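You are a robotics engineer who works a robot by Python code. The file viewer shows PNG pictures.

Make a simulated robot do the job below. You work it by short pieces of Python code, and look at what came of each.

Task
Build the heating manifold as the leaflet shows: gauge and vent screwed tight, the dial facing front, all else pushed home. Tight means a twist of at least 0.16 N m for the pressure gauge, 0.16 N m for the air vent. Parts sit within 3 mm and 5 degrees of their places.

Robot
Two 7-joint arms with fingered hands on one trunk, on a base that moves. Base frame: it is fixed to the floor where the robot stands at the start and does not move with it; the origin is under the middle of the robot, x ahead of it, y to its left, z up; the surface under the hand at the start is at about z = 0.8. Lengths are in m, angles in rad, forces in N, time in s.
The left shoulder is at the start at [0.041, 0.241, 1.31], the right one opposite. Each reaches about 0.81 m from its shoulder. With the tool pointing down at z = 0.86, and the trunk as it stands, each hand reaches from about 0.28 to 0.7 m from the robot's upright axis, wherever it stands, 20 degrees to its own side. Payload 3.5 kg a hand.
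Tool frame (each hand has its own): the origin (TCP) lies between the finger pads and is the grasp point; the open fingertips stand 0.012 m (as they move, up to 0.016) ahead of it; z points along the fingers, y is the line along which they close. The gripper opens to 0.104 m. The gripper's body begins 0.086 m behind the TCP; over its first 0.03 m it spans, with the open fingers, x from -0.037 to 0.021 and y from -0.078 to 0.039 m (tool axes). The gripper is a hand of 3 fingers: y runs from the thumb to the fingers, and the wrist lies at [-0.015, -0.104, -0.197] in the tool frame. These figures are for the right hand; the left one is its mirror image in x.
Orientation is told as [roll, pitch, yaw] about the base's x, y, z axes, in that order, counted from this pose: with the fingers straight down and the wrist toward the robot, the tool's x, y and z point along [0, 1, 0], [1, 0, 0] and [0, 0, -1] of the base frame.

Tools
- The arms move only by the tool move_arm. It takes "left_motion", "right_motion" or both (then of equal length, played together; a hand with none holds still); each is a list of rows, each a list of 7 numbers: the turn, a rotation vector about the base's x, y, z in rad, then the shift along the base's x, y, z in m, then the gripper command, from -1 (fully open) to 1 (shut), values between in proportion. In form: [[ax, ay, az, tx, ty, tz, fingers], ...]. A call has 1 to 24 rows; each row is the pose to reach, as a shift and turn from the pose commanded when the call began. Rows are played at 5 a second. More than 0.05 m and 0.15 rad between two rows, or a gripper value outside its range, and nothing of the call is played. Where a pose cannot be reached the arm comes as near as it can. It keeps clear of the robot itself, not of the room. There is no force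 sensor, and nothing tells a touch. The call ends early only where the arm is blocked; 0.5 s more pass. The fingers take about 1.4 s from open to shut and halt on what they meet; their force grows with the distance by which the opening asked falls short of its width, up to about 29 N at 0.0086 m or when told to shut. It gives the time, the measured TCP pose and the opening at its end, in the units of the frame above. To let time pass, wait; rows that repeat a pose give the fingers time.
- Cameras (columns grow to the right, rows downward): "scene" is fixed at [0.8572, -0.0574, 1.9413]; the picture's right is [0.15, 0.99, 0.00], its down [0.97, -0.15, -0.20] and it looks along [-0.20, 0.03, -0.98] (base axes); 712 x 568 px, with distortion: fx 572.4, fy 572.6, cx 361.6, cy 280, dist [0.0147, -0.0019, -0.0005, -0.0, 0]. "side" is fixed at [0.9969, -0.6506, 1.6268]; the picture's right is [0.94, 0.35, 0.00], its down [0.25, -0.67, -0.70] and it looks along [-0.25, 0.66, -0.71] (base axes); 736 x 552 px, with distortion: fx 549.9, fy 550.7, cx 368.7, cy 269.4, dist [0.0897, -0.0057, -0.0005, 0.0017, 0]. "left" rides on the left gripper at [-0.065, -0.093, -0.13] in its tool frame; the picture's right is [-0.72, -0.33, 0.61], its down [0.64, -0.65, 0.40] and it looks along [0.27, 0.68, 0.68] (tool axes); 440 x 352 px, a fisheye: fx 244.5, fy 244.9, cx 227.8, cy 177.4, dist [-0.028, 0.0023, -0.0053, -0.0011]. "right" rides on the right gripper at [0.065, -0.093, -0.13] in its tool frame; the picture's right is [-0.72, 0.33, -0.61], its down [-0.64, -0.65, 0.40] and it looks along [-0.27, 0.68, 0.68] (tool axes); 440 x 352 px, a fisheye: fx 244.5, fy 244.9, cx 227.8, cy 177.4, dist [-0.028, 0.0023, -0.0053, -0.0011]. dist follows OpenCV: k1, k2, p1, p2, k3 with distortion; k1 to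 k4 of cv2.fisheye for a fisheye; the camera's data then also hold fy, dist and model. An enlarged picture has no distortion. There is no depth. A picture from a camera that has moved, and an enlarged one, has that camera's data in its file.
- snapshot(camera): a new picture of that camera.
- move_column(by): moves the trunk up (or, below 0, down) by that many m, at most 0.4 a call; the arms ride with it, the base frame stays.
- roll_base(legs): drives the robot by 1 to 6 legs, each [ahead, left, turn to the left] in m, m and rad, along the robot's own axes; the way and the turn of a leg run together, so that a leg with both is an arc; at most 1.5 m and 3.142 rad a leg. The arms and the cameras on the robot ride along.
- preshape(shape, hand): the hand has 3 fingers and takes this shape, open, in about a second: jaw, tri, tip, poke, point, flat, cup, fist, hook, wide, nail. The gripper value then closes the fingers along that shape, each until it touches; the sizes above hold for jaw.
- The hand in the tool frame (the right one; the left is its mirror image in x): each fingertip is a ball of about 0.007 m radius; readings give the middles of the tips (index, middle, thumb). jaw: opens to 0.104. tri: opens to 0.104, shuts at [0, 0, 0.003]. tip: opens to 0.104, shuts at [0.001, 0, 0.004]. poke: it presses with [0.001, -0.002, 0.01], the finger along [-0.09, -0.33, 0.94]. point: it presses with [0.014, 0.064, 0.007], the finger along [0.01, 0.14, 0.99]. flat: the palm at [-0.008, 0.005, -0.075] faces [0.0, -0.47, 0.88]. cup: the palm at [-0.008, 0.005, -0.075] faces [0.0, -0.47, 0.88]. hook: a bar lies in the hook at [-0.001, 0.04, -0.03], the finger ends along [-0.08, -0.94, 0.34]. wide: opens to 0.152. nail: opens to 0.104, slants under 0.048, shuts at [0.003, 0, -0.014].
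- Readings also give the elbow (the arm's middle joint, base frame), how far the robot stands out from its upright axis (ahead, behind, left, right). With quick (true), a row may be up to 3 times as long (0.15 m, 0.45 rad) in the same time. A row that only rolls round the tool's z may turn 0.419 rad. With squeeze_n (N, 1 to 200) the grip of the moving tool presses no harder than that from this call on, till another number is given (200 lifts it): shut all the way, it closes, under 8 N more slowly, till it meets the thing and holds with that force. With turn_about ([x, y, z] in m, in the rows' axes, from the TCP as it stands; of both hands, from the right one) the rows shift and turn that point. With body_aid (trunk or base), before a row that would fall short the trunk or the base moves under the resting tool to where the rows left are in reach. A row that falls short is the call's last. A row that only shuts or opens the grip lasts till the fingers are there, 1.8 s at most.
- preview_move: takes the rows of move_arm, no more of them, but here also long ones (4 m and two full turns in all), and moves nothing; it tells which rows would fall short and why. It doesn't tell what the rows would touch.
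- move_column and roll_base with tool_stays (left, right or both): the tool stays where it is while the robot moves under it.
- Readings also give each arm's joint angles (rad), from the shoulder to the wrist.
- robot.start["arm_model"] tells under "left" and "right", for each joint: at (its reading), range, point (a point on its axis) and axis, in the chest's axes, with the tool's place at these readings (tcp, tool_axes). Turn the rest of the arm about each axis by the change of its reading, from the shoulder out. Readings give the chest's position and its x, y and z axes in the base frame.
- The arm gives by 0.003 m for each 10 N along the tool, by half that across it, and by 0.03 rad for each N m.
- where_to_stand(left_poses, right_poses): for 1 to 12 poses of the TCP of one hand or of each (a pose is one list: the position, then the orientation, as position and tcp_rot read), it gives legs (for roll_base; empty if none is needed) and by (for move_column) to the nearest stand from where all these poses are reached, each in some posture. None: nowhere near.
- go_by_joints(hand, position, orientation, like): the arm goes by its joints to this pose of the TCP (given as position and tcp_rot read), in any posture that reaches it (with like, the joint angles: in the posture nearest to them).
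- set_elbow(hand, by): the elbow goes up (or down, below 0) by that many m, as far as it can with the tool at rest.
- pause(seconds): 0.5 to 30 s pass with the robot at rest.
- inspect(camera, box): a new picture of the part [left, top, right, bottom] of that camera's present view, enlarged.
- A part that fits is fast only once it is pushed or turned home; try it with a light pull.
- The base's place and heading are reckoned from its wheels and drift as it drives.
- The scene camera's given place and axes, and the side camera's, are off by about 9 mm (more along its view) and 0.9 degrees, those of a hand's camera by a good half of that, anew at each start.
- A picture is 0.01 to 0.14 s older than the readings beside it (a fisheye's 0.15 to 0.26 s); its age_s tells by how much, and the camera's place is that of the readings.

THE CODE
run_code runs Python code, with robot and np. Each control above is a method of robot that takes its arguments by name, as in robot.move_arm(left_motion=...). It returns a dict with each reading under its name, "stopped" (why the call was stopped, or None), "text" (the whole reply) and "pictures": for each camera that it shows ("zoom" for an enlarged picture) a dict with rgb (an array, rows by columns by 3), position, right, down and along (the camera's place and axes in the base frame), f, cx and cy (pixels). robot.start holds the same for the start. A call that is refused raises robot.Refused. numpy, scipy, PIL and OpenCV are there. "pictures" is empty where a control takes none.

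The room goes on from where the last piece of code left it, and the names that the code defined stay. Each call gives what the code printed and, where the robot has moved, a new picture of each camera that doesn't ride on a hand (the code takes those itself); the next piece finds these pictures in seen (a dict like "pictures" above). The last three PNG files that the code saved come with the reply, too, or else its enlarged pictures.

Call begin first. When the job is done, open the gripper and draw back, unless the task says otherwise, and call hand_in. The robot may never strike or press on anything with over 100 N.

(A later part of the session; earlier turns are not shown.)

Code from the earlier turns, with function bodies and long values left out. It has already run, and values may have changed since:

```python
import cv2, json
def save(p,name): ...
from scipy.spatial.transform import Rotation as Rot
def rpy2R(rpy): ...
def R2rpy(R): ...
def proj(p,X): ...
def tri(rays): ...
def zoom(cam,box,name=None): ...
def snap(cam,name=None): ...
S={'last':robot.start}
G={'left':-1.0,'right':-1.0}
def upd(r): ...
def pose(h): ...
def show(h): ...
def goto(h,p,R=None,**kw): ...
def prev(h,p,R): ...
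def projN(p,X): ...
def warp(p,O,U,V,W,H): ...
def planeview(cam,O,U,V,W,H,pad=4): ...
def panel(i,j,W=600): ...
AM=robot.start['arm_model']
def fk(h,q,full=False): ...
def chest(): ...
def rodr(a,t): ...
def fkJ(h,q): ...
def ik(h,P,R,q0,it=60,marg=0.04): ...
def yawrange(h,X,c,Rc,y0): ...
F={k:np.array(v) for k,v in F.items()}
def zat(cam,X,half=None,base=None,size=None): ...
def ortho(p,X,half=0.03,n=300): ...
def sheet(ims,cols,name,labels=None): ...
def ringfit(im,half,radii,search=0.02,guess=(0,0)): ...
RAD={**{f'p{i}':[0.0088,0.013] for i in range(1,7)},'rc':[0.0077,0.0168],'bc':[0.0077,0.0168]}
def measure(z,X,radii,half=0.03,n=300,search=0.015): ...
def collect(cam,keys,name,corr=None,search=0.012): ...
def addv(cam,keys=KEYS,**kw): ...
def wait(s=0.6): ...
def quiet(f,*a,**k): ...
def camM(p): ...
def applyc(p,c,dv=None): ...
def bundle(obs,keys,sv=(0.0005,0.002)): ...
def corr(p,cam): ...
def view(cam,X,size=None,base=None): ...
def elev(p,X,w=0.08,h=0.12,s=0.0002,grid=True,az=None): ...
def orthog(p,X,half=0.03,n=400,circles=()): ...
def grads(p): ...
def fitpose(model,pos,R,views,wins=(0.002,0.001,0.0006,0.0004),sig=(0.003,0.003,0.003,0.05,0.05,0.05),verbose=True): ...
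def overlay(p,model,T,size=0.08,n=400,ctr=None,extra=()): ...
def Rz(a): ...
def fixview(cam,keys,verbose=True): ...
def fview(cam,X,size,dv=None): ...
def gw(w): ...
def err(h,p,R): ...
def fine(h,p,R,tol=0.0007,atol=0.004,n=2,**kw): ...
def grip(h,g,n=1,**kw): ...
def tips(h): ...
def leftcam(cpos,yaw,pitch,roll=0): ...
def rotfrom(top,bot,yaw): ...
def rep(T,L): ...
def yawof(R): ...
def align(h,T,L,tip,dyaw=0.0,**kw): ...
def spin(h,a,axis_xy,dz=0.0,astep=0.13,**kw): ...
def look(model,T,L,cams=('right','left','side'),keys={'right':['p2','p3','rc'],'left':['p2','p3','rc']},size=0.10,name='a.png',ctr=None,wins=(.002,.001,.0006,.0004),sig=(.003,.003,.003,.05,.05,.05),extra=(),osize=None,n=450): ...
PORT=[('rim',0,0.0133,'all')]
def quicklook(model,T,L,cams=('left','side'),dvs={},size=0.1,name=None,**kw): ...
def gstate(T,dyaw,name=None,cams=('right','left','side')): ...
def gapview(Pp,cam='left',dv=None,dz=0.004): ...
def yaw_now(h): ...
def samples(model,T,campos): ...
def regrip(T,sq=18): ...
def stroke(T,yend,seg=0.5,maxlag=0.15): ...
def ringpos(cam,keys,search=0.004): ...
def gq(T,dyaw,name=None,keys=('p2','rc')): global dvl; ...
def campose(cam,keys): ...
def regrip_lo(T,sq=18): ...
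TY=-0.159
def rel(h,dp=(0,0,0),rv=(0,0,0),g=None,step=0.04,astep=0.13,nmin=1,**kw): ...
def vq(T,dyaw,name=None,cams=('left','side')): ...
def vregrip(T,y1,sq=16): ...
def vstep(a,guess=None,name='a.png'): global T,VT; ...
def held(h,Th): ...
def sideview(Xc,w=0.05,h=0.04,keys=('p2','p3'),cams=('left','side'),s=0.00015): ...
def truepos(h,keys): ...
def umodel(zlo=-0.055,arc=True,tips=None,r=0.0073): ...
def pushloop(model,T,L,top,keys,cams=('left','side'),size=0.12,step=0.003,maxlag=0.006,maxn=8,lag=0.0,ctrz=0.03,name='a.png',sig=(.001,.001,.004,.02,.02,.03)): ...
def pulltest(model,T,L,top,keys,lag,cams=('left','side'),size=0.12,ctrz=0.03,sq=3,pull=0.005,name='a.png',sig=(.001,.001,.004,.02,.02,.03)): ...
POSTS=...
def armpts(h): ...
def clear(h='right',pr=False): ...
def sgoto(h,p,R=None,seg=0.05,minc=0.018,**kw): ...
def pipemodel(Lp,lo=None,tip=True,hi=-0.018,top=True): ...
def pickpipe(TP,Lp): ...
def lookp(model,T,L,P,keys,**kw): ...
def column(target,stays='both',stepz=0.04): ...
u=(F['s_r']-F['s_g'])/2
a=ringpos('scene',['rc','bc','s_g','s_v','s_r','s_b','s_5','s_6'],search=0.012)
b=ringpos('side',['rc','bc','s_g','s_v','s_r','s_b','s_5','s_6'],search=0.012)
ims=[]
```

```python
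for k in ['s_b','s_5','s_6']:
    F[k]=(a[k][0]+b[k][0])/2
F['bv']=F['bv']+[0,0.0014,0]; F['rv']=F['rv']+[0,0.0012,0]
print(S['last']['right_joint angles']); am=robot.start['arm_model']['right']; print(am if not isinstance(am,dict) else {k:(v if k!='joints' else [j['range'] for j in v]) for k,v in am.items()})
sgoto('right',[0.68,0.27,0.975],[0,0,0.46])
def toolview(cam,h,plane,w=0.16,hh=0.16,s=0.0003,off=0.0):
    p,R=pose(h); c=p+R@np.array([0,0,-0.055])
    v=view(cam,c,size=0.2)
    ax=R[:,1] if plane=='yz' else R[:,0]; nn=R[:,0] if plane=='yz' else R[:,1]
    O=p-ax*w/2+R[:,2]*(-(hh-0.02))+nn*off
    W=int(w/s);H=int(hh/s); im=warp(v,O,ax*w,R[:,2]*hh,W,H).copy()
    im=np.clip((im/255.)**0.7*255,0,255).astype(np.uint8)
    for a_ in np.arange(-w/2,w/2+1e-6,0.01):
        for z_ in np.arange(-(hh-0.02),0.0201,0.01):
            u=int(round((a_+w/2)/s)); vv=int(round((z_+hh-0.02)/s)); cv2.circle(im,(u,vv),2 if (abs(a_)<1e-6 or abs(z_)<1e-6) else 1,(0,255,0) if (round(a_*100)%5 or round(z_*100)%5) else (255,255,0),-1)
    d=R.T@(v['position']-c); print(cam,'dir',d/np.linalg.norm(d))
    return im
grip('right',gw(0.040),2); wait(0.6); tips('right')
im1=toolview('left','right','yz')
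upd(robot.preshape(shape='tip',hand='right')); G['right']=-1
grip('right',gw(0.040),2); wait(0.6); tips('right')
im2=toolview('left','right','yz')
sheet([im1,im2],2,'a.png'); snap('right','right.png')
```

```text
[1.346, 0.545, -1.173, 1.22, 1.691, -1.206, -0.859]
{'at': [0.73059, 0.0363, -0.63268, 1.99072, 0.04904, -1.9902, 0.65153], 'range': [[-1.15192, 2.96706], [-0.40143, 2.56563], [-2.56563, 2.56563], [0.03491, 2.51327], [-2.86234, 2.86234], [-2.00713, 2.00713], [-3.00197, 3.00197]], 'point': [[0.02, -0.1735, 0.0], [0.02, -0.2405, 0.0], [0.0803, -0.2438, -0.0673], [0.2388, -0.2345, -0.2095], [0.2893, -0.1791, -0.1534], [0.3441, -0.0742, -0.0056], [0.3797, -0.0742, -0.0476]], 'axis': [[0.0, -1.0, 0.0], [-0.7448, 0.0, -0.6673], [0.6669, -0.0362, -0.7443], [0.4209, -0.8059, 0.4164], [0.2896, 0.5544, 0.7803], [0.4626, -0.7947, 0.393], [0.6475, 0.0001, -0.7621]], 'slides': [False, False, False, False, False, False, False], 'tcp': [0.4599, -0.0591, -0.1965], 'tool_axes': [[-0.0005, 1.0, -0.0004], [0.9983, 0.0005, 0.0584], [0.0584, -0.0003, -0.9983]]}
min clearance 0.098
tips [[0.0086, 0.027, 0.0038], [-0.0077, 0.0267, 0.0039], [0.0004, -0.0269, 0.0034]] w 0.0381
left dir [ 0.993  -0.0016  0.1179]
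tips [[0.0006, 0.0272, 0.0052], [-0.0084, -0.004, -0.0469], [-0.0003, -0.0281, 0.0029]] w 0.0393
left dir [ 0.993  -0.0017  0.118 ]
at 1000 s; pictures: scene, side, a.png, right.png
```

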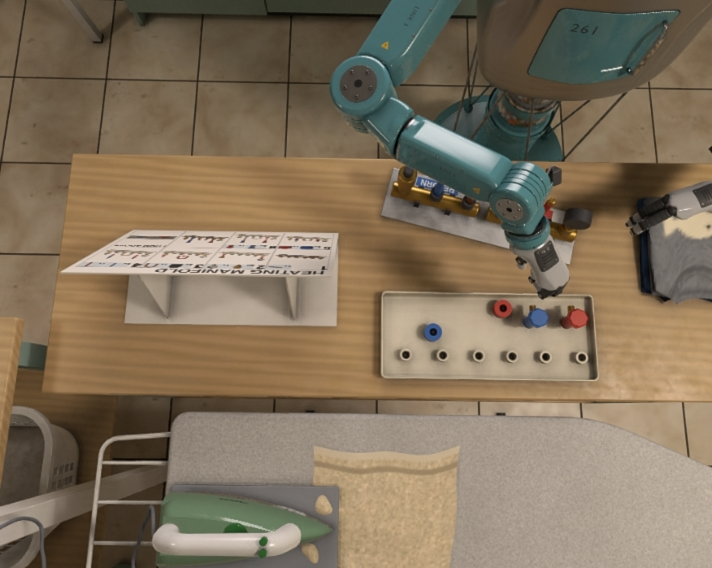

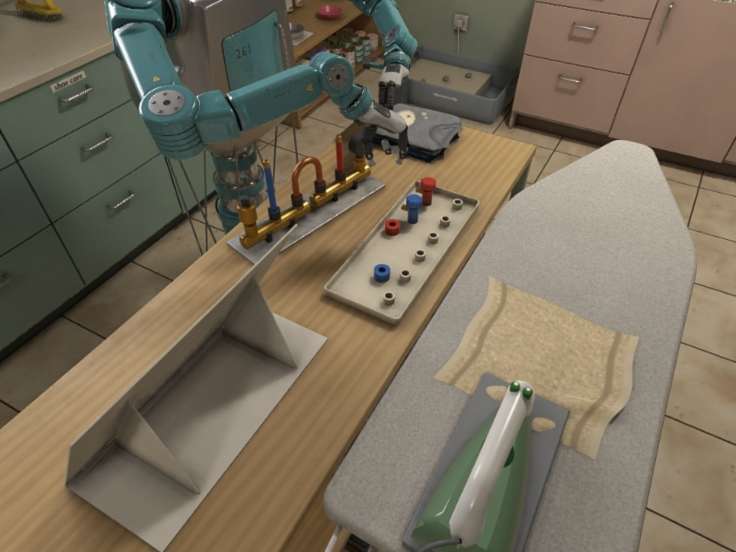

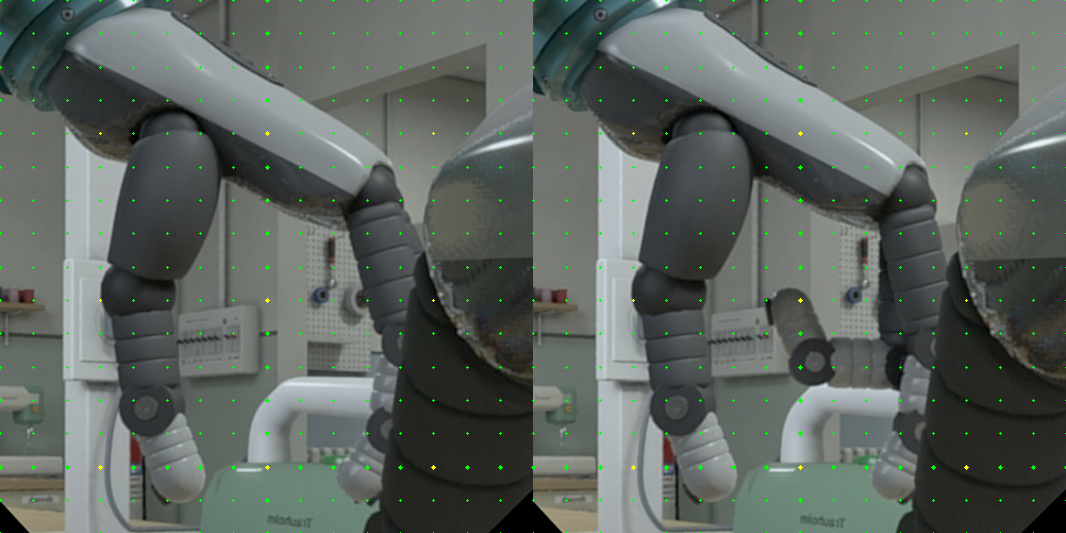

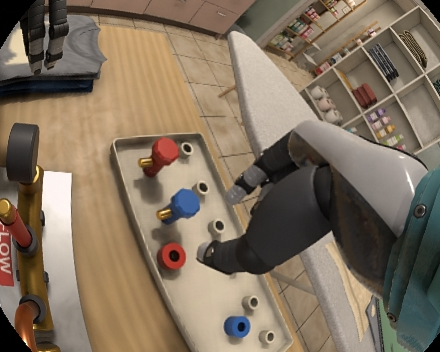

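```python
def handcaps(w,shape='tip'):
    d=(w-0.0393)/2; C=[]
    def ch(pts,rs,nm):
        for i in range(len(pts)-1): C.append((np.array(pts[i]),np.array(pts[i+1]),rs[i],rs[i+1],nm+str(i)))
    ch([(0,-0.0275-d,0.003),(0,-0.036-d*0.8,-0.018),(0.001,-0.038-d*0.55,-0.052),(0.002,-0.035-d*0.4,-0.064),(0.003,-0.029-d*0.1,-0.09)],[0.0078,0.0095,0.0115,0.0145,0.0145],'thumb')
    if shape=='tip':
        ch([(0.0006,0.0272+d,0.005),(0.003,0.036+d*0.85,-0.011),(0.006,0.042+d*0.6,-0.036),(0.012,0.033,-0.082)],[0.007,0.0078,0.0088,0.0105],'index')
        ch([(-0.0084,-0.004,-0.047),(-0.009,0.003,-0.031),(-0.011,0.032,-0.033),(-0.013,0.033,-0.082)],[0.007,0.0078,0.009,0.0105],'mid')
    else:
        ch([(0.0086,0.0272+d,0.004),(0.009,0.036+d*0.85,-0.011),(0.010,0.042+d*0.6,-0.036),(0.012,0.033,-0.082)],[0.007,0.0078,0.0088,0.0105],'index')
        ch([(-0.0078,0.0272+d,0.004),(-0.009,0.036+d*0.85,-0.011),(-0.011,0.042+d*0.6,-0.036),(-0.013,0.033,-0.082)],[0.007,0.0078,0.0088,0.0105],'mid')
    for x in (0.009,-0.013): ch([(x,0.022,-0.087),(x-0.005,-0.04,-0.116)],[0.014,0.02],'palm')
    ch([(-0.012,-0.062,-0.128),(-0.015,-0.104,-0.197)],[0.036,0.05],'wrist')
    ch([(0.065,-0.093,-0.13),(0.02,-0.09,-0.15)],[0.022,0.02],'cam')
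    P=[];Rr=[];N=[]
    for a_,b_,r0,r1,nm in C:
        for t in np.linspace(0,1,7): P.append(a_+t*(b_-a_)); Rr.append(r0+t*(r1-r0)); N.append(nm)
    return np.array(P),np.array(Rr),N
ea=(F['p1']-F['p6']); ea=ea/np.linalg.norm(ea); eb=np.array([ea[1],-ea[0],0])
def dcyl(X,c,r,z0,z1):
    dr=np.hypot(X[:,0]-c[0],X[:,1]-c[1])-r; dz=np.maximum(z0-X[:,2],X[:,2]-z1)
    return np.where((dr<0)&(dz<0),np.maximum(dr,dz),np.hypot(np.maximum(dr,0),np.maximum(dz,0)))
EXTRA={}
def obst(X):
    o={}
    Y=X-np.r_[F['p1'][:2],0.914]; Z=np.c_[Y@ea,Y[:,2],Y@eb]; o['gauge']=np.minimum(dcyl(Z,(0,0),0.0255,-0.013,0.013),dcyl(X,F['p1'],0.014,0.8,0.892))
    c=(F['p3']+F['p4'])/2; Y=X-np.r_[c[:2],0.9107]; a_=Y@ea; b_=Y@eb; z_=Y[:,2]
    o['U']=np.minimum(np.hypot(np.hypot(a_,np.maximum(z_,0))-0.035,b_)-0.0075,np.minimum(dcyl(X,F['p3'],0.0133,0.8,0.8732),dcyl(X,F['p4'],0.0133,0.8,0.8732)))
    o['vent']=dcyl(X,F['p6'],0.017,0.8,0.942)
    o['red']=dcyl(X,F['p2'],0.0072,0.8,0.9665); o['blue']=dcyl(X,F['p5'],0.0072,0.8,0.997)
    Y=X-np.r_[c[:2],0.84]; o['body']=dcyl(np.c_[Y@eb,Y[:,2],Y@ea],(0,0),0.014,-0.2,0.2)
    o['floor']=X[:,2]-0.8057
    o['leaf']=np.hypot(np.hypot(np.maximum(0.645-X[:,0],0),np.maximum(X[:,1]+0.07,0)),np.maximum(X[:,2]-1.06,0))
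    n=np.array([np.cos(TY),np.sin(TY),0]); s=(X-F['rc0'])@n+0.029
    o['wall']=np.hypot(np.maximum(np.abs(s+0.0015)-0.0015,0),np.maximum(X[:,2]-0.8215,0))
    for k in ['s_g','s_v','s_r','s_b','s_5','s_6']: o[k]=dcyl(X,F[k],0.0115,0.8,0.8225)
    for k,(c,r,z0,z1) in EXTRA.items(): o[k]=dcyl(X,c,r,z0,z1)
    return o
F['rc0']=F['rc'].copy()
for k in ['rv','bv']:
    EXTRA[k]=(F[k],0.0185,0.848,0.871); EXTRA[k+'b']=(F[k],0.0125,0.8,0.85); EXTRA[k+'s']=(F[k]-0.019*np.array([np.cos(TY),np.sin(TY),0]),0.008,0.826,0.842)
def hclear(p,R,w,shape='tip',skip=(),allp=False):
    P,Rr,N=handcaps(w,shape); X=P@R.T+p; o=obst(X); L=[]
    for k,d in o.items():
        if k in skip: continue
        d=d-Rr; i=d.argmin(); L.append((round(float(d[i]),4),N[i],k))
    L.sort(); return L[:4] if allp else L[0]
def leanR(yaw,lean,pitch=0):   # lean>0: body of the hand leans to tool -x; pipe passes on +x side
    R=rpy2R([0,pitch,yaw]); return R@Rot.from_rotvec([0,lean,0]).as_matrix()
R=leanR(0,0.4); print('up in tool',R.T@[0,0,1])
for nm,P,ztop in [('red',F['p2'],0.985),('blue',F['p5'],1.015)]:
    print(nm)
    for lean in [0.35,0.45,0.55,0.7,0.85,-0.8]:
        row=[]
        for yaw in np.arange(-0.4,2.2,0.2):
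            R=leanR(yaw,lean); m=min(hclear(np.r_[P[:2],z]-R[:,2]*0.004,R,0.042,skip=('floor','wall')) for z in np.arange(0.869,ztop,0.008))
            row.append('%3.0f%s'%(m[0]*1000,m[2][0]))
        print('%5.2f'%lean,' '.join(row))
print('yaw  ',' '.join('%4.1f'%y for y in np.arange(-0.4,2.2,0.2)))
print('pick red')
for lean in [0.35,0.45,0.55,0.7,0.85,-0.8]:
    row=[]
    for yaw in np.arange(-1.6,2.4,0.2):
        R=leanR(yaw,lean); m=min(hclear(np.r_[F['rc'][:2],z]-R[:,2]*0.004,R,0.044,skip=('floor',)) for z in np.arange(0.8175,0.9,0.008))
        row.append('%3.0f%s'%(m[0]*1000,m[2][0]))
    print('%5.2f'%lean,' '.join(row))
print('yaw  ',' '.join('%4.1f'%y for y in np.arange(-1.6,2.4,0.2)))
```

```text
up in tool [ 0.3894  0.     -0.9211]
red
 0.35   4r   4r   4r   4r   1U   4U  -2g  -8g -12g -13g -11g -14g -14g
 0.45   2U   2U  -0U  -4U  -6U   1U  -0g  -6g -11g -14g -13g -14g -19g
 0.55  -8U  -9U -10U -13U -11U  -1U   1g  -5g -10g -15g -15g -14g -20g
 0.70 -22U -24U -24U -26b -13b  -3U   2g  -4g  -8g -13g -17g -19g -19g
 0.85 -21U -25U -27U -47b -12b  -2U   3g  -3g  -8g -12g -17g -21g -22g
-0.80 -18g -22g -21g -21g -22g -19g -14g  -9g  -5g   1g   3U  -5U -16U
blue
 0.35  -2v   1v   4v  -2v  -7v  -8v  -6v  -2v   3v   4b   4b   4b   3U
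 0.45  -8v  -5v  -4v -10v -12v -11v  -7v  -1v   4v   4U   6U   3U  -2U
 0.55 -14v -11v -13v -17v -16v -12v  -6v   0v   4v   4U   3U   3U  -5U
 0.70 -22v -17v -20v -25v -20v -12v  -5v   1v   6v   5U   1U  -1U  -6U
 0.85 -19v -17v -25v -29v -20v -12v  -4v   1v   7v   7U  -0U  -4U  -8U
-0.80 -21U -18U -15U -15U -10U  -4U   4U   4b   4b  -0v  -6v -15v -23v
yaw   -0.4 -0.2  0.0  0.2  0.4  0.6  0.8  1.0  1.2  1.4  1.6  1.8  2.0
pick red
 0.35   8b   7w   2w  -2w  -5w  -8w  -8w  -8w  -8w  -8w  -5w  -1w  -2b  -8b -11b  -8b -10b -11b -10b  -2b
 0.45  10b  -5r  -9r  -3w  -5w  -8w  -8w  -8w  -8w  -8w  -4w  -0w   0b  -6b -11b -11b -10b -14b -13b  -7b
 0.55  -4r -24r -18r  -3w  -6w  -8w  -8w  -8w  -8w  -8w  -4w  -0w   1b  -4b -11b -13b -12b -17b -17b -11b
 0.70 -25r -48r -16r -29U -21U  -8w  -8w  -8w  -8w  -7w  -4w  -0w   2b  -3b  -9b -15b -16b -18b -20b -18b
 0.85 -36r -39r -38U -51U -33U  -8w  -8w  -8w  -8w  -7w  -4w   0w   4b  -2b  -7b -15b -18b -20b -21b -18b
-0.80 -16b -23b -24b -21b -13b  -8b -11b -14b -21b -20b -43r -22r -19U -17U   2U   5w   1w  -3w  -5w  -7w
yaw   -1.6 -1.4 -1.2 -1.0 -0.8 -0.6 -0.4 -0.2 -0.0  0.2  0.4  0.6  0.8  1.0  1.2  1.4  1.6  1.8  2.0  2.2
at 1000 s; pictures: none, as the robot has not moved
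```

```python
def tab(P,z0,z1,leans,yaws,w,shape,skip):
    for lean in leans:
        row=[]
        for yaw in yaws:
            R=leanR(yaw,lean); m=min(hclear(np.r_[P[:2],z]-R[:,2]*0.004,R,w,shape,skip=skip) for z in np.arange(z0,z1,0.008))
            row.append('%3.0f%-2s%s'%(m[0]*1000,m[2][:2],m[1][0]))
        print('%5.2f'%lean,' '.join(row))
    print('yaw  ',' '.join('%6.2f'%y for y in yaws))
for shape in ['tip','tri']:
    print('=====',shape)
    print('red'); tab(F['p2'],0.869,0.985,[0.3,0.35,0.4],np.arange(-0.6,0.8,0.15),0.041,shape,('floor','wall'))
    print('blue'); tab(F['p5'],0.869,1.015,[0.3,0.35,0.4],np.arange(-0.6,1.8,0.15),0.041,shape,('floor','wall'))
    print('pick'); tab(F['rc'],0.8175,0.9,[0,0.35],np.r_[np.arange(-1.5,-0.9,0.1),np.arange(0.5,1.0,0.1),1.6,1.7,1.8,1.9],0.041,shape,('floor',))
for yaw in [-1.2,-1.4]:
    print(prev('right',F['rc']+[0,0,-0.005],leanR(yaw,0.35)))
```

```text
===== tip
red
 0.30  -0rep  -0rep  -0rep  -0rep  -0rep  -0rep  -0rep  -0rep  -0rep  -1gai
 0.35   4rep   4rep   4rep   4rep   4rep   4rep   3U w   1U w   4U w   0gai
 0.40   6U p   7U p   7U p   6U p   5U p   3U w  -2U w  -2U w   2U w   1gai
yaw    -0.60  -0.45  -0.30  -0.15   0.00   0.15   0.30   0.45   0.60   0.75
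blue
 0.30  -0blp  -0blp  -0blp  -0blp  -0blp  -0blp  -1vet  -4vet  -6vet  -6vet  -4vet  -1vet  -0blp  -0blp  -0blp  -0blp
 0.35  -4vep  -2vep   0vep   2vep   4vet  -1vet  -5vet  -7vet  -8vet  -7vet  -4vet  -0vet   3vet   4blp   4blp   4blp
 0.40  -8vep  -5vep  -3vep  -2vep  -0vet  -5vet  -8vet -10vet -10vet  -7vet  -4vet   0vet   4vet   5U i   6U i   7blm
yaw    -0.60  -0.45  -0.30  -0.15   0.00   0.15   0.30   0.45   0.60   0.75   0.90   1.05   1.20   1.35   1.50   1.65
pick
 0.00   6bvt   9bvt   8wat   6wat   3wat   1wat  -3wat  -5bvi  -8bvi -10bvi -10bvi   0bvm   2bvm   5bvm   5wai
 0.35  10wat   8wat   5wat   3wat   1wat  -1wat  -2wat   0wat   3bvi  -1bvi  -5bvi -10bvm -11bvm -11bvm -10bvm
yaw    -1.50  -1.40  -1.30  -1.20  -1.10  -1.00   0.50   0.60   0.70   0.80   0.90   1.60   1.70   1.80   1.90
===== tri
red
 0.30  -0rep  -0rep  -0rep  -0rep  -0rep  -0rep  -0rep  -0rep  -1gai  -5gai
 0.35   4rep   4rep   4rep   4rep   4rep   4rep   3U w   1U w   0gai  -4gai
 0.40   6U p   7U p   7U p   6U p   5U p   3U w  -2U w  -2U w   1gai  -3gai
yaw    -0.60  -0.45  -0.30  -0.15   0.00   0.15   0.30   0.45   0.60   0.75
blue
 0.30  -0blp  -0blp  -0blp  -0blp  -0blp  -0blp  -1vet  -4vet  -6vet  -6vet  -4vet  -1vet  -0blp  -0blp  -0blp  -0blp
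 0.35  -4vep  -2vep   0vep   2vep   4vet  -1vet  -5vet  -7vet  -8vet  -7vet  -4vet  -0vet   3vet   4blp   3U m  -0U m
 0.40  -8vep  -5vep  -3vep  -2vep  -0vet  -5vet  -8vet -10vet -10vet  -7vet  -4vet   0vet   4vet   5bom   3U m  -1U m
yaw    -0.60  -0.45  -0.30  -0.15   0.00   0.15   0.30   0.45   0.60   0.75   0.90   1.05   1.20   1.35   1.50   1.65
pick
 0.00   6bvt   9bvt   8wat   6wat   3wat   1wat  -6bvi  -8bvi -10bvi -10bvi  -9bvi  -3bvm   0bvm   2wai  -0wai
 0.35  10wat   8wat   5wat   3wat   1wat  -1wat  -2wat   0wat  -1bvi  -4bvi  -7bvi -16bvm -15bvm -14bvm -10bvm
yaw    -1.50  -1.40  -1.30  -1.20  -1.10  -1.00   0.50   0.60   0.70   0.80   0.90   1.60   1.70   1.80   1.90
every row is in reach
right fingertips at the last pose, as now bent (base frame): [[0.717, 0.229, 0.817], [0.681, 0.248, 0.862], [0.696, 0.28, 0.818]]
every row is in reach
right fingertips at the last pose, as now bent (base frame): [[0.712, 0.227, 0.817], [0.681, 0.253, 0.862], [0.702, 0.281, 0.818]]
at 1000 s; pictures: scene, side
```

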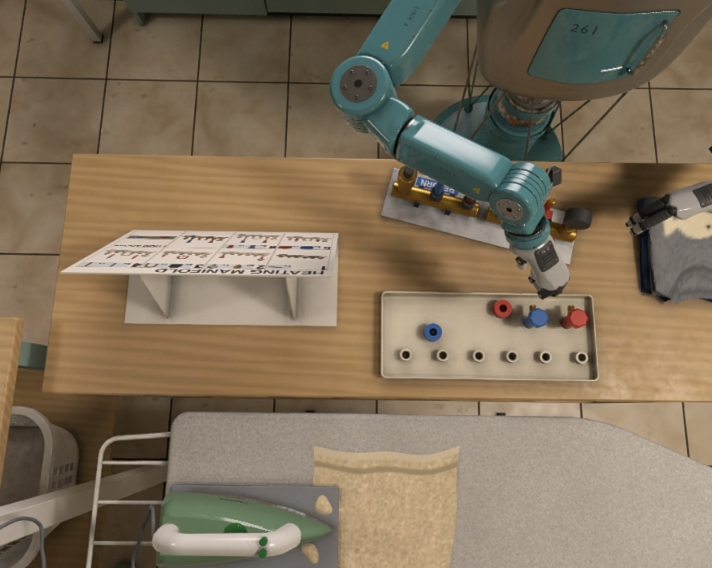

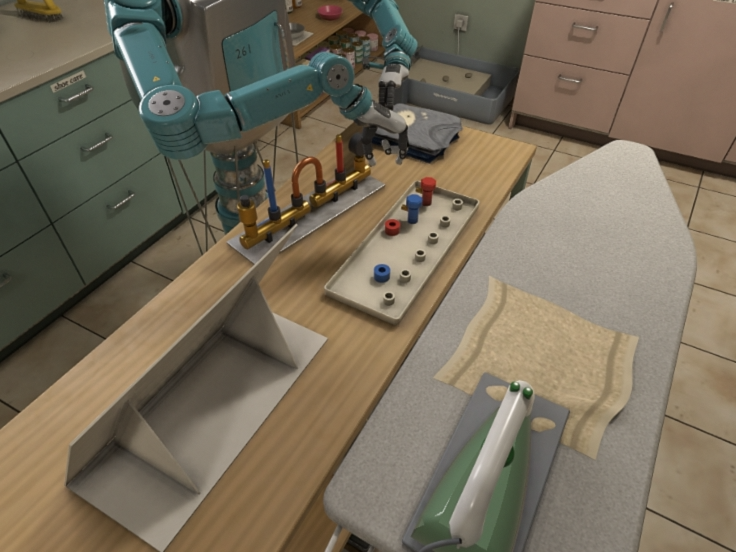

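```python
upd(robot.preshape(shape='tri',hand='right')); G['right']=-1
grip('right',gw(0.043),2)
LEAN=0.37; Rp=leanR(-1.42,LEAN)
sgoto('right',[0.70,0.255,0.96],Rp); show('right'); print(S['last']['right_joint angles']); clear('right',True)
sgoto('right',[0.705,0.2536,0.905],Rp,seg=0.02); wait(0.6); show('right'); print(S['last']['right_joint angles']); clear('right',True); tips('right')
TK=['rc','bc','s_g','s_v','s_r','s_b','s_5','s_6']
ringpos('right',TK)
p,R=truepos('right',TK); print(p,R2rpy(R)); print(hclear(p,R,0.043,'tri',allp=True))
snap('right','right.png'); snap('left','left.png')
```

```text
min clearance 0.032
right t 1010.0 pos [0.6994, 0.2541, 0.9609] rot [0.366, 0.001, -1.422] w 0.0434 j [1.307, 0.318, -1.286, 1.632, 0.496, -2.014, 2.396] stop None
[1.307, 0.318, -1.286, 1.632, 0.496, -2.014, 2.396]
clearance 0.048 upper-blue elbow [0.4461 0.1153 1.1014] wrist [0.6014 0.3453 1.1382]
min clearance 0.025
right t 1012.6 pos [0.706, 0.2542, 0.906] rot [0.37, 0.0, -1.414] w 0.0434 j [1.236, 0.307, -1.349, 1.55, 0.431, -1.888, 2.428] stop None
[1.236, 0.307, -1.349, 1.55, 0.431, -1.888, 2.428]
clearance 0.025 fore-blue elbow [0.4383 0.1207 1.0787] wrist [0.6051 0.3455 1.0824]
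tips [[0.0084, 0.0292, 0.0034], [-0.0083, 0.029, 0.004], [0.0003, -0.0294, 0.0034]] w 0.0434
right rc [-0.0723  0.159 ] 0.43
right bc [ 0.0772 -0.137 ] 0.31
right s_g [ 0.4024 -0.2601] 1.0
right s_v [ 0.1426 -0.02  ] 1.0
right s_r [ 0.1708 -0.0433] 1.0
right s_b [0.1631 0.0078] 1.0
right s_5 [0.1643 0.0238] 0.99
right s_6 [0.2529 0.0407] 1.0
right fix ['s_g', 's_v', 's_r', 's_b', 's_5', 's_6'] [-0.1121 -0.0357 -0.0805  0.1147  0.1802 -0.1998] res 0.13491537595523306
[0.7058 0.2542 0.9059] [ 0.3698  0.0001 -1.4142]
[(0.0316, 'thumb0', 'bv'), (0.0526, 'thumb0', 'bvb'), (0.0569, 'thumb0', 'bvs'), (0.0693, 'wrist0', 'red')]
at 1013 s; pictures: scene, side, right.png, left.png
```

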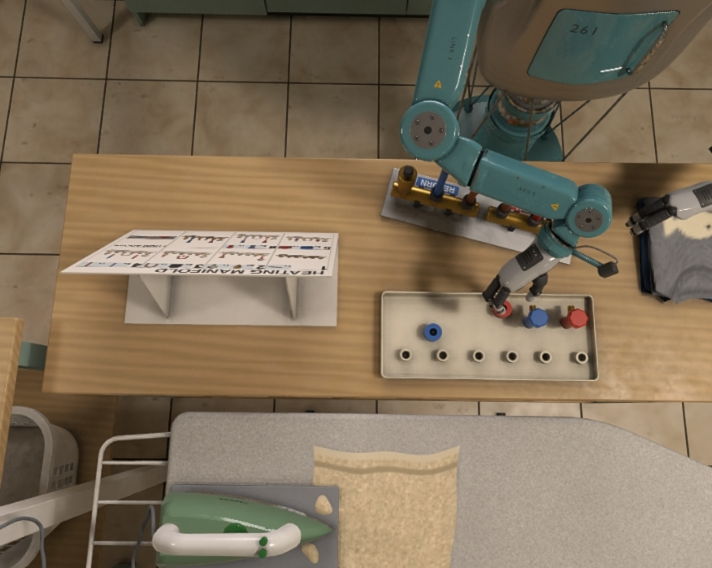

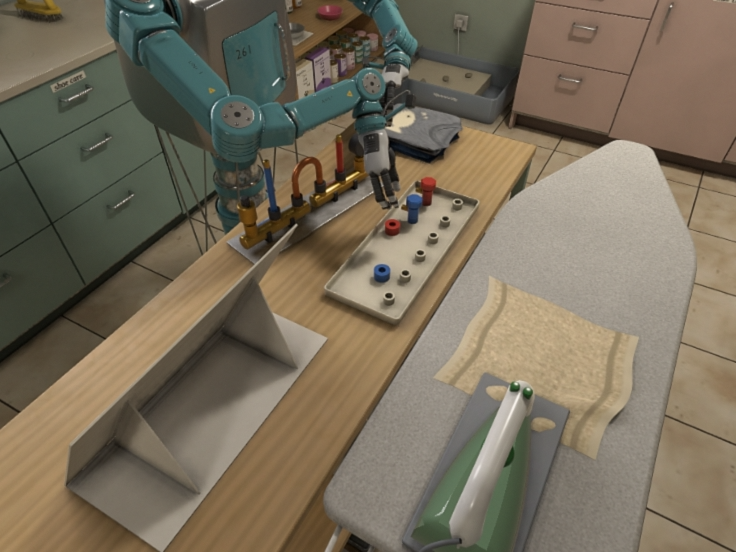

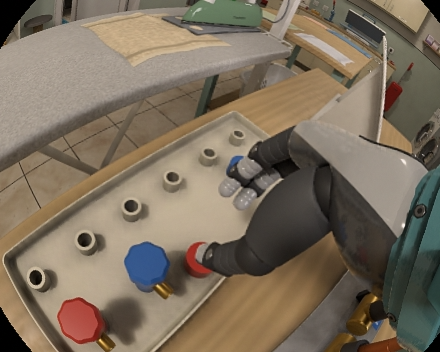

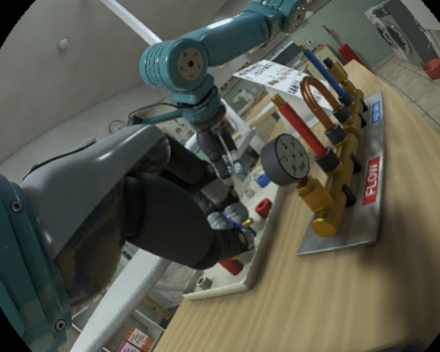

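```python
def clearq(h,q,c,Rc):
    P,R,J,pts=fkJ(h,q); W=pts@Rc.T+c; p=Rc@P+c; Rt=Rc@R
    s,e,w=W[1],W[3],W[5]; palm=p+Rt@np.array([-0.01,-0.05,-0.12]); best=(9,None)
    for nm,a_,b_,r in [('upper',s,e,0.062),('fore',e,w,0.056)]:
        X=a_+np.linspace(0,1,30)[:,None]*(b_-a_)
        for k,(x,y,z,rr) in POSTS.items():
            d=np.hypot(np.maximum(np.hypot(X[:,0]-x,X[:,1]-y)-rr,0),np.maximum(X[:,2]-z,0)).min()-r
            if d<best[0]: best=(d,nm+'-'+k)
    return best,e,w
def family(p,R,dz=0.0,q0=None,h='right',n=14):
    c,Rc=chest(); c=c+[0,0,dz]; P=Rc.T@(np.array(p)-c); RR=Rc.T@R
    q,ok=ik(h,P,RR,S['last'][h+'_joint angles'] if q0 is None else q0,it=150)
    if not ok: print(' dz',dz,'no ik'); return
    out=[q]; rg=np.array(AM[h]['range'])
    for sgn in (1,-1):
        qq=q.copy(); last=None
        for i in range(n):
            J=fkJ(h,qq)[2]; v=np.linalg.svd(J)[2][-1]
            if last is None: v=v*sgn
            elif v@last<0: v=-v
            last=v; q2,ok=ik(h,P,RR,qq+0.15*v)
            if not ok or np.linalg.norm(q2-qq)<0.03: break
            qq=q2; out.append(qq) if sgn>0 else out.insert(0,qq)
    L=[(clearq(h,q_,c,Rc),q_) for q_ in out]; b_=max(L,key=lambda t:t[0][0][0]); c0=clearq(h,q,c,Rc)
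    print(' dz %.2f near: %.3f %s e'%(dz,*c0[0]),np.round(c0[1],3),'q',np.round(q,2),'| best %.3f %s e'%b_[0][0],np.round(b_[0][1],3),'q',np.round(b_[1],2))
for yaw,lean in [(-1.42,0.37),(-1.35,0.0),(0.68,0.37)]:
    print(yaw,lean)
    for dz in [0,0.04,0.08,0.12]: family(F['rc']+[0,0,-0.005],leanR(yaw,lean),dz,q0=None if yaw<0 else [1.3,0.5,-1.1,1.3,1.4,-1.3,-0.4])
print('red port')
for dz in [0,0.05,0.1,0.15,0.2]:
    for z in [0.872,0.995]: family(np.r_[F['p2'][:2],z],leanR(-0.3,0.37),dz,q0=[1.0,0.5,-1.1,1.7,0.8,-1.6,0.8])
print('blue port')
for yaw in [-0.05,1.3]:
  for dz in [0.05,0.1,0.15,0.2]:
    for z in [0.872,1.025]: family(np.r_[F['p5'][:2],z],leanR(yaw,0.37),dz,q0=[1.0,0.5,-1.1,1.7,0.8,-1.6,0.8-yaw])
```

```text
-1.42 0.37
 dz 0.00 near: -0.015 fore-blue e [0.425 0.135 1.046] q [ 1.12  0.27 -1.42  1.39  0.35 -1.72  2.49] | best 0.007 fore-red e [0.481 0.173 1.183] q [ 1.69  0.09 -2.32  1.38  1.07 -1.3   2.96]
 dz 0.04 near: -0.001 fore-red e [0.42  0.147 1.072] q [ 1.07  0.23 -1.45  1.27  0.31 -1.62  2.51] | best 0.007 fore-red e [0.478 0.183 1.19 ] q [ 1.58  0.06 -2.33  1.27  1.02 -1.26  2.96]
 dz 0.08 near: 0.000 fore-red e [0.415 0.164 1.099] q [ 1.03  0.18 -1.48  1.12  0.27 -1.5   2.53] | best 0.007 fore-red e [0.474 0.2   1.2  ] q [ 1.48  0.   -2.39  1.12  1.02 -1.18  2.96]
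 dz 0.12 near: 0.002 fore-red e [0.411 0.189 1.127] q [ 0.98  0.1  -1.5   0.92  0.24 -1.37  2.55] | best 0.007 fore-red e [0.465 0.227 1.212] q [ 1.39 -0.09 -2.52  0.92  1.09 -1.07  2.96]
-1.35 0.0
 dz 0.00 near: 0.016 upper-blue e [0.453 0.181 1.073] q [ 1.23  0.1  -1.42  1.03  0.57 -1.76  2.11] | best 0.057 fore-gauge e [0.486 0.231 1.194] q [ 1.74 -0.12 -2.53  1.03  1.64 -1.22  2.37]
 dz 0.04 near: 0.040 fore-red e [0.448 0.199 1.099] q [ 1.18  0.05 -1.44  0.88  0.54 -1.65  2.11] | best 0.057 fore-gauge e [0.478 0.215 1.172] q [ 1.51 -0.04 -2.22  0.88  1.29 -1.36  2.33]
 dz 0.08 near: 0.044 fore-red e [0.442 0.226 1.127] q [ 1.13 -0.04 -1.46  0.68  0.52 -1.51  2.09] | best 0.057 fore-gauge e [0.47  0.253 1.191] q [ 1.45 -0.18 -2.53  0.67  1.56 -1.19  2.28]
 dz 0.12 no ik
0.68 0.37
 dz 0.00 near: 0.010 fore-blue e [0.404 0.088 1.05 ] q [ 1.07  0.42 -0.97  0.92  1.6  -1.06 -0.56] | best 0.069 fore-blue e [0.444 0.081 1.148] q [ 1.55  0.42 -2.16  0.92  2.82 -0.67 -0.94]
 dz 0.04 near: 0.016 fore-blue e [0.41  0.109 1.081] q [ 1.04  0.35 -0.96  0.74  1.63 -1.02 -0.71] | best 0.066 fore-blue e [0.444 0.101 1.152] q [ 1.42  0.36 -2.1   0.74  2.82 -0.72 -1.02]
 dz 0.08 near: 0.036 fore-blue e [0.427 0.149 1.121] q [ 1.07  0.2  -0.93  0.41  1.69 -1.01 -0.96] | best 0.056 fore-blue e [0.441 0.144 1.148] q [ 1.26  0.22 -2.    0.4   2.82 -0.85 -1.13]
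 dz 0.12 no ik
red port
 dz 0.00 near: 0.043 fore-blue e [0.293 0.048 0.985] q [ 0.62  0.63 -1.07  2.31  0.17 -1.46  1.52] | best 0.055 fore-U e [0.174 0.341 0.925] q [-0.07 -0.36 -0.22  2.31 -0.2  -1.45  0.23]
 dz 0.00 near: 0.050 upper-vent e [0.364 0.055 1.031] q [ 0.93  0.56 -0.94  2.47  0.52 -1.83  1.57] | best 0.163 fore-blue e [0.403 0.043 1.305] q [ 2.15  0.58 -2.16  2.47  0.74 -1.15  2.43]
 dz 0.05 near: 0.055 fore-blue e [0.271 0.053 1.022] q [ 0.53  0.63 -1.1   2.19  0.07 -1.31  1.52] | best 0.055 fore-U e [0.41  0.04  1.177] q [ 1.46  0.59 -2.13  2.19  0.17 -1.21  2.37]
 dz 0.05 near: 0.084 fore-blue e [0.332 0.049 1.059] q [ 0.79  0.6  -1.01  2.43  0.36 -1.69  1.54] | best 0.164 fore-blue e [0.422 0.051 1.32 ] q [ 2.01  0.54 -2.25  2.43  0.54 -1.18  2.51]
 dz 0.10 near: 0.055 fore-U e [0.255 0.063 1.06 ] q [ 0.45  0.6  -1.1   2.04 -0.03 -1.16  1.53] | best 0.055 fore-U e [0.324 0.035 1.116] q [ 0.86  0.68 -1.59  2.04  0.01 -1.16  1.92]
 dz 0.10 near: 0.109 fore-blue e [0.304 0.048 1.092] q [ 0.67  0.63 -1.06  2.35  0.23 -1.53  1.53] | best 0.164 fore-blue e [0.435 0.059 1.331] q [ 1.86  0.5  -2.31  2.35  0.37 -1.19  2.57]
 dz 0.15 near: 0.055 fore-U e [0.242 0.077 1.097] q [ 0.38  0.56 -1.1   1.88 -0.11 -1.01  1.55] | best 0.055 fore-U e [0.299 0.051 1.136] q [ 0.69  0.63 -1.49  1.88 -0.09 -1.04  1.88]
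 dz 0.15 near: 0.130 fore-blue e [0.281 0.05  1.128] q [ 0.57  0.63 -1.09  2.25  0.11 -1.38  1.52] | best 0.164 fore-blue e [0.442 0.068 1.343] q [ 1.73  0.46 -2.36  2.25  0.23 -1.18  2.61]
 dz 0.20 near: 0.055 fore-U e [0.234 0.097 1.135] q [ 0.33  0.49 -1.08  1.68 -0.19 -0.86  1.56] | best 0.055 fore-U e [0.234 0.097 1.135] q [ 0.33  0.49 -1.08  1.68 -0.19 -0.86  1.56]
 dz 0.20 near: 0.146 fore-blue e [0.262 0.058 1.165] q [ 0.48  0.62 -1.1   2.11  0.01 -1.23  1.53] | best 0.164 fore-blue e [0.432 0.065 1.34 ] q [ 1.53  0.48 -2.32  2.11  0.12 -1.16  2.56]
blue port
 dz 0.05 near: 0.072 fore-vent e [ 0.162 -0.069  1.19 ] q [ 0.22  1.42 -0.85  2.23  0.4  -0.46  1.31] | best 0.072 fore-vent e [ 0.162 -0.069  1.19 ] q [ 0.22  1.42 -0.85  2.23  0.4  -0.46  1.31]
 dz 0.05 no ik
 dz 0.10 near: 0.072 fore-vent e [ 0.162 -0.058  1.201] q [ 0.16  1.29 -0.87  2.09  0.32 -0.41  1.27] | best 0.072 fore-vent e [ 0.162 -0.058  1.201] q [ 0.16  1.29 -0.87  2.09  0.32 -0.41  1.27]
 dz 0.10 near: 0.186 fore-blue e [ 0.153 -0.075  1.322] q [ 0.39  1.68 -0.79  2.46  0.74 -0.52  1.26] | best 0.186 fore-blue e [ 0.153 -0.075  1.322] q [ 0.39  1.68 -0.79  2.46  0.74 -0.52  1.26]
 dz 0.15 near: 0.072 fore-vent e [ 0.162 -0.041  1.214] q [ 0.14  1.16 -0.89  1.92  0.28 -0.34  1.21] | best 0.072 fore-vent e [ 0.162 -0.041  1.214] q [ 0.14  1.16 -0.89  1.92  0.28 -0.34  1.21]
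 dz 0.15 near: 0.186 fore-blue e [ 0.16  -0.075  1.333] q [ 0.3   1.56 -0.83  2.36  0.54 -0.5   1.31] | best 0.186 fore-blue e [ 0.161 -0.076  1.335] q [ 0.94  1.56 -1.47  2.36  0.53 -0.49  1.33]
 dz 0.20 near: 0.072 fore-vent e [ 0.166 -0.021  1.231] q [ 0.14  1.03 -0.92  1.72  0.26 -0.25  1.14] | best 0.072 fore-vent e [ 0.18  -0.029  1.241] q [ 0.26  1.07 -1.09  1.72  0.01 -0.24  1.46]
 dz 0.20 near: 0.186 fore-blue e [ 0.162 -0.07   1.343] q [ 0.22  1.43 -0.85  2.24  0.41 -0.46  1.31] | best 0.186 fore-blue e [ 0.18  -0.074  1.361] q [ 0.91  1.46 -1.59  2.24  0.25 -0.43  1.52]
 dz 0.05 near: 0.076 fore-vent e [ 0.249 -0.024  1.096] q [ 0.59  0.96 -0.71  1.64  1.75 -1.41 -0.98] | best 0.081 fore-vent e [ 0.274 -0.047  1.159] q [ 1.03  1.1  -1.37  1.64  2.03 -1.14 -1.08]
 dz 0.05 near: 0.153 fore-leaf e [ 0.258 -0.043  1.137] q [ 0.75  1.05 -0.52  1.87  1.93 -1.64 -0.66] | best 0.153 fore-leaf e [ 0.258 -0.043  1.137] q [ 0.75  1.05 -0.52  1.87  1.93 -1.64 -0.66]
 dz 0.10 near: 0.079 fore-vent e [ 0.254 -0.01   1.129] q [ 0.57  0.89 -0.78  1.5   1.72 -1.35 -1.1 ] | best 0.081 fore-vent e [ 0.274 -0.03   1.17 ] q [ 0.84  1.   -1.21  1.5   1.94 -1.16 -1.15]
 dz 0.10 near: 0.153 fore-leaf e [ 0.251 -0.04   1.176] q [ 0.68  1.04 -0.58  1.83  1.86 -1.56 -0.77] | best 0.153 fore-leaf e [ 0.251 -0.04   1.176] q [ 0.68  1.04 -0.58  1.83  1.86 -1.56 -0.77]
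 dz 0.15 near: 0.081 fore-blue e [0.263 0.007 1.161] q [ 0.57  0.81 -0.83  1.33  1.7  -1.31 -1.22] | best 0.081 fore-vent e [ 0.274 -0.005  1.18 ] q [ 0.68  0.87 -1.04  1.33  1.83 -1.21 -1.25]
 dz 0.15 near: 0.153 fore-leaf e [ 0.248 -0.034  1.212] q [ 0.62  1.01 -0.65  1.75  1.8  -1.48 -0.87] | best 0.153 fore-leaf e [ 0.248 -0.034  1.212] q [ 0.62  1.01 -0.65  1.75  1.8  -1.48 -0.87]
 dz 0.20 near: 0.080 fore-blue e [0.278 0.031 1.193] q [ 0.58  0.7  -0.87  1.1   1.69 -1.27 -1.38] | best 0.082 fore-vent e [0.367 0.017 1.285] q [ 1.26  0.7  -2.27  1.1   2.82 -0.83 -1.78]
 dz 0.20 near: 0.153 fore-leaf e [ 0.249 -0.024  1.247] q [ 0.59  0.96 -0.71  1.65  1.76 -1.42 -0.98] | best 0.153 fore-leaf e [ 0.249 -0.024  1.247] q [ 0.59  0.96 -0.71  1.65  1.76 -1.42 -0.98]
at 1013 s; pictures: none, as the robot has not moved
```

```python
Rv=leanR(-1.36,0.0)
sgoto('right',[0.705,0.2536,0.92],Rv,seg=0.02)
column(1.245)
print(S['last']['right_joint angles'])
upd(robot.set_elbow(hand='right',by=0.05)); show('right'); clear('right',True)
family(F['rc']+[0,0,-0.005],Rv)
sgoto('right',[0.7053,0.2536,0.89],Rv,seg=0.015); wait(0.6); show('right'); clear('right',True)
p,R=truepos('right',TK); print(p,R2rpy(R)); print(hclear(p,R,0.043,'tri',allp=True))
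MID=np.array([0.7197,0.1856,0.8264])
family(MID+[0,0,-0.005],Rv)
for dz in (0,0.04): family(MID+[0,0,-0.005],leanR(-0.3,0.37),dz,q0=[1.3,0.4,-1.5,1.3,0.8,-1.4,1.0])
snap('right','right.png'); snap('left','left.png')
```

```text
min clearance 0.035
chest [0.1914, 0.4675, 1.2464]
clearance 0.090 upper-blue elbow [0.4564 0.1724 1.1499] wrist [0.6676 0.3529 1.1151]
[1.34, 0.127, -1.463, 1.091, 0.71, -1.831, 2.121]
right t 1017.0 pos [0.7039, 0.255, 0.9183] rot [0.008, 0.004, -1.361] w 0.0434 j [1.546, 0.108, -1.85, 1.089, 1.086, -1.655, 2.262] stop None
clearance 0.104 hand-red elbow [0.467  0.1747 1.2005] wrist [0.6657 0.3525 1.1153]
 dz 0.00 near: 0.050 fore-red e [0.456 0.218 1.141] q [ 1.35 -0.03 -1.92  0.76  1.01 -1.46  2.21] | best 0.058 fore-gauge e [0.467 0.247 1.182] q [ 1.53 -0.16 -2.51  0.76  1.6  -1.23  2.27]
min clearance 0.095
right t 1018.7 pos [0.7067, 0.2533, 0.8913] rot [-0.006, -0.004, -1.362] w 0.0434 j [1.489, 0.075, -1.861, 1.004, 1.056, -1.614, 2.241] stop None
clearance 0.095 hand-gauge elbow [0.4656 0.1849 1.1832] wrist [0.6689 0.3521 1.088 ]
right fix ['rc', 'bc', 's_g', 's_v', 's_r', 's_b', 's_5'] [-0.0843 -0.2727  0.3292 -0.7573  0.5302  0.4129] res 0.12492826029677746
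[0.7066 0.2529 0.8917] [-0.0067 -0.0046 -1.3616]
[(0.023, 'thumb0', 'bv'), (0.0419, 'thumb0', 'bvb'), (0.0445, 'thumb0', 'bvs'), (0.0621, 'thumb0', 'wall')]
 dz 0.00 near: 0.067 fore-U e [0.454 0.183 1.143] q [ 1.36  0.09 -1.91  0.73  1.   -1.38  2.1 ] | best 0.080 fore-U e [0.468 0.21  1.181] q [ 1.53 -0.04 -2.51  0.73  1.58 -1.15  2.17]
 dz 0.00 near: 0.017 fore-blue e [0.351 0.034 1.095] q [ 1.01  0.66 -1.33  1.3   0.71 -0.61  1.17] | best 0.048 fore-blue e [0.427 0.066 1.213] q [ 1.64  0.46 -2.5   1.3   0.22 -0.26  2.55]
 dz 0.04 near: 0.019 fore-blue e [0.356 0.051 1.119] q [ 0.97  0.59 -1.36  1.15  0.7  -0.5   1.16] | best 0.047 fore-blue e [0.426 0.077 1.216] q [ 1.5   0.43 -2.45  1.15  0.09 -0.23  2.63]
at 1019 s; pictures: scene, side, right.png, left.png
```

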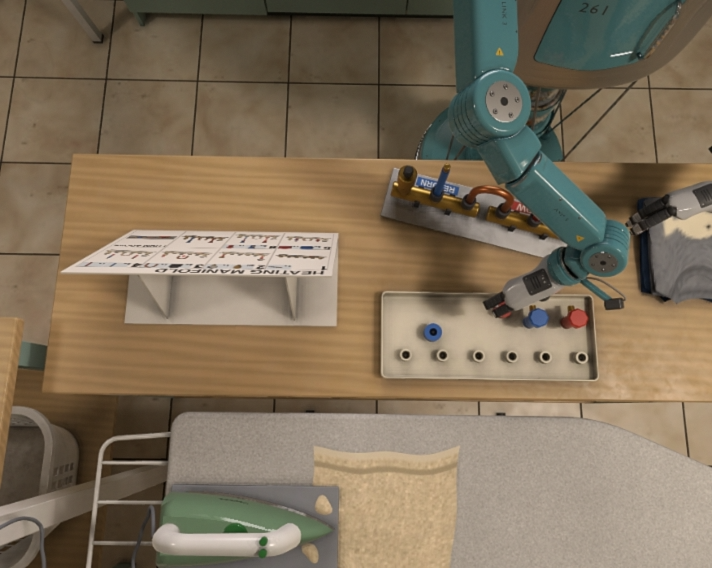

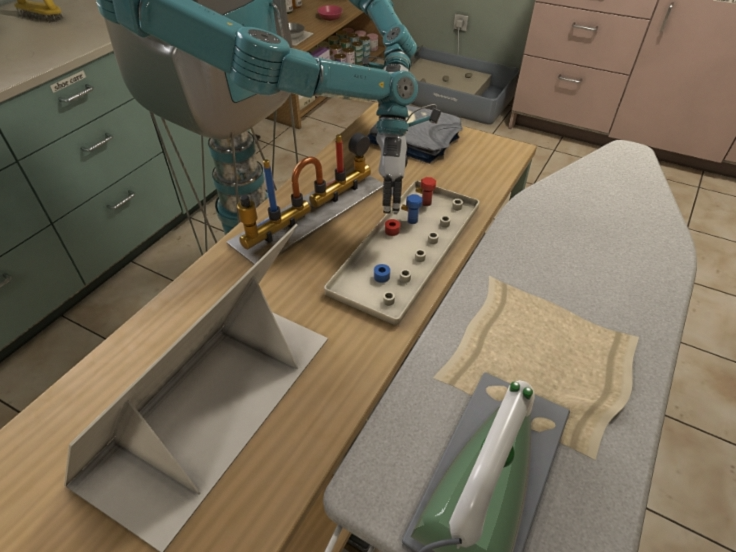

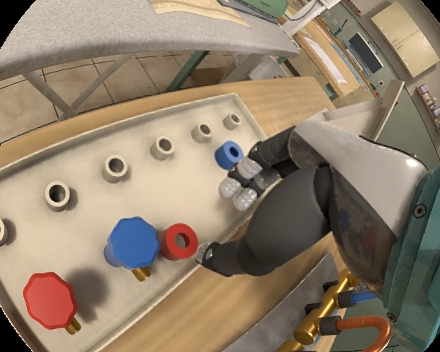

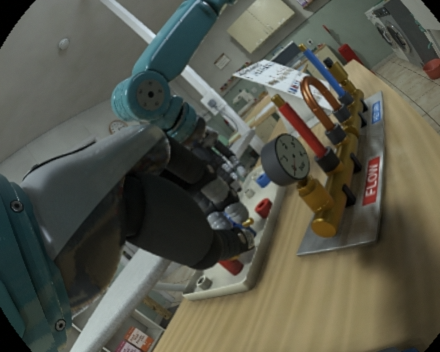

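```python
def desc(tgt,R,zs,keys,shape='tri',skip=(),maxlag=0.003,minc=0.002):
    for z in zs:
        p,Rt=quiet(truepos,'right',keys) if keys else pose('right')
        dp=np.r_[tgt[:2],z]-p; rv=Rot.from_matrix(R@Rt.T).as_rotvec(); w=S['last']['right_grip_width']
        c=hclear(np.r_[tgt[:2],z],R,w,shape,skip=skip)
        if c[0]<minc: raise RuntimeError('model clearance '+str(c))
        rel('right',dp,rv,step=0.005); wait(0.5)
        p2,R2=quiet(truepos,'right',keys) if keys else pose('right'); e=p2-np.r_[tgt[:2],z]; ca=clear('right')
        print('z %.4f err'%z,np.round(e*1000,1),'rot',np.round(Rot.from_matrix(R2@R.T).as_rotvec(),3),'hand',c,'arm %.3f'%ca,'w',S['last']['right_grip_width'])
        if np.linalg.norm(e)>maxlag: raise RuntimeError('lag')
        if ca<0.015: raise RuntimeError('arm clearance')
TK=['s_g','s_v','s_r','s_b','s_5','s_6']
tgt=F['rc']-Rv[:,1]*0.0005
desc(tgt,Rv,[0.875,0.862,0.85,0.84,0.832,0.826,0.821],TK)
snap('right','right.png'); zoom('right',[140,130,320,310],'a.png'); im=view('side',F['rc']+[0,0,0.02],size=0.14); save(im,'b.png')
```

```text
z 0.8750 err [-0.1  0.2 -1.3] rot [ 0.001 -0.004 -0.003] hand (0.0178, 'thumb0', 'bv') arm 0.084 w 0.0434
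z 0.8620 err [-1.4 -0.9 -0.7] rot [ 0.002 -0.003 -0.003] hand (0.0157, 'thumb0', 'bv') arm 0.078 w 0.0434
z 0.8500 err [-0.1  1.3  2.3] rot [-0.002  0.009  0.008] hand (0.0143, 'thumb1', 'bv') arm 0.073 w 0.0434
z 0.8400 err [ 1.6 -1.3 -1.9] rot [-0.001 -0.     0.   ] hand (0.0134, 'thumb0', 'bvs') arm 0.062 w 0.0434
z 0.8320 err [-0.6  0.4  2.5] rot [-0.002 -0.    -0.002] hand (0.0112, 'thumb0', 'bvs') arm 0.057 w 0.0434
z 0.8260 err [-0.1  0.2 -0.8] rot [-0.001 -0.002 -0.002] hand (0.0093, 'index0', 'floor') arm 0.050 w 0.0434
z 0.8210 err [-1.1 -0.8 -1.8] rot [-0.    -0.001 -0.003] hand (0.0043, 'index0', 'floor') arm 0.047 w 0.0434
at 1028 s; pictures: scene, side, right.png, a.png, b.png
```

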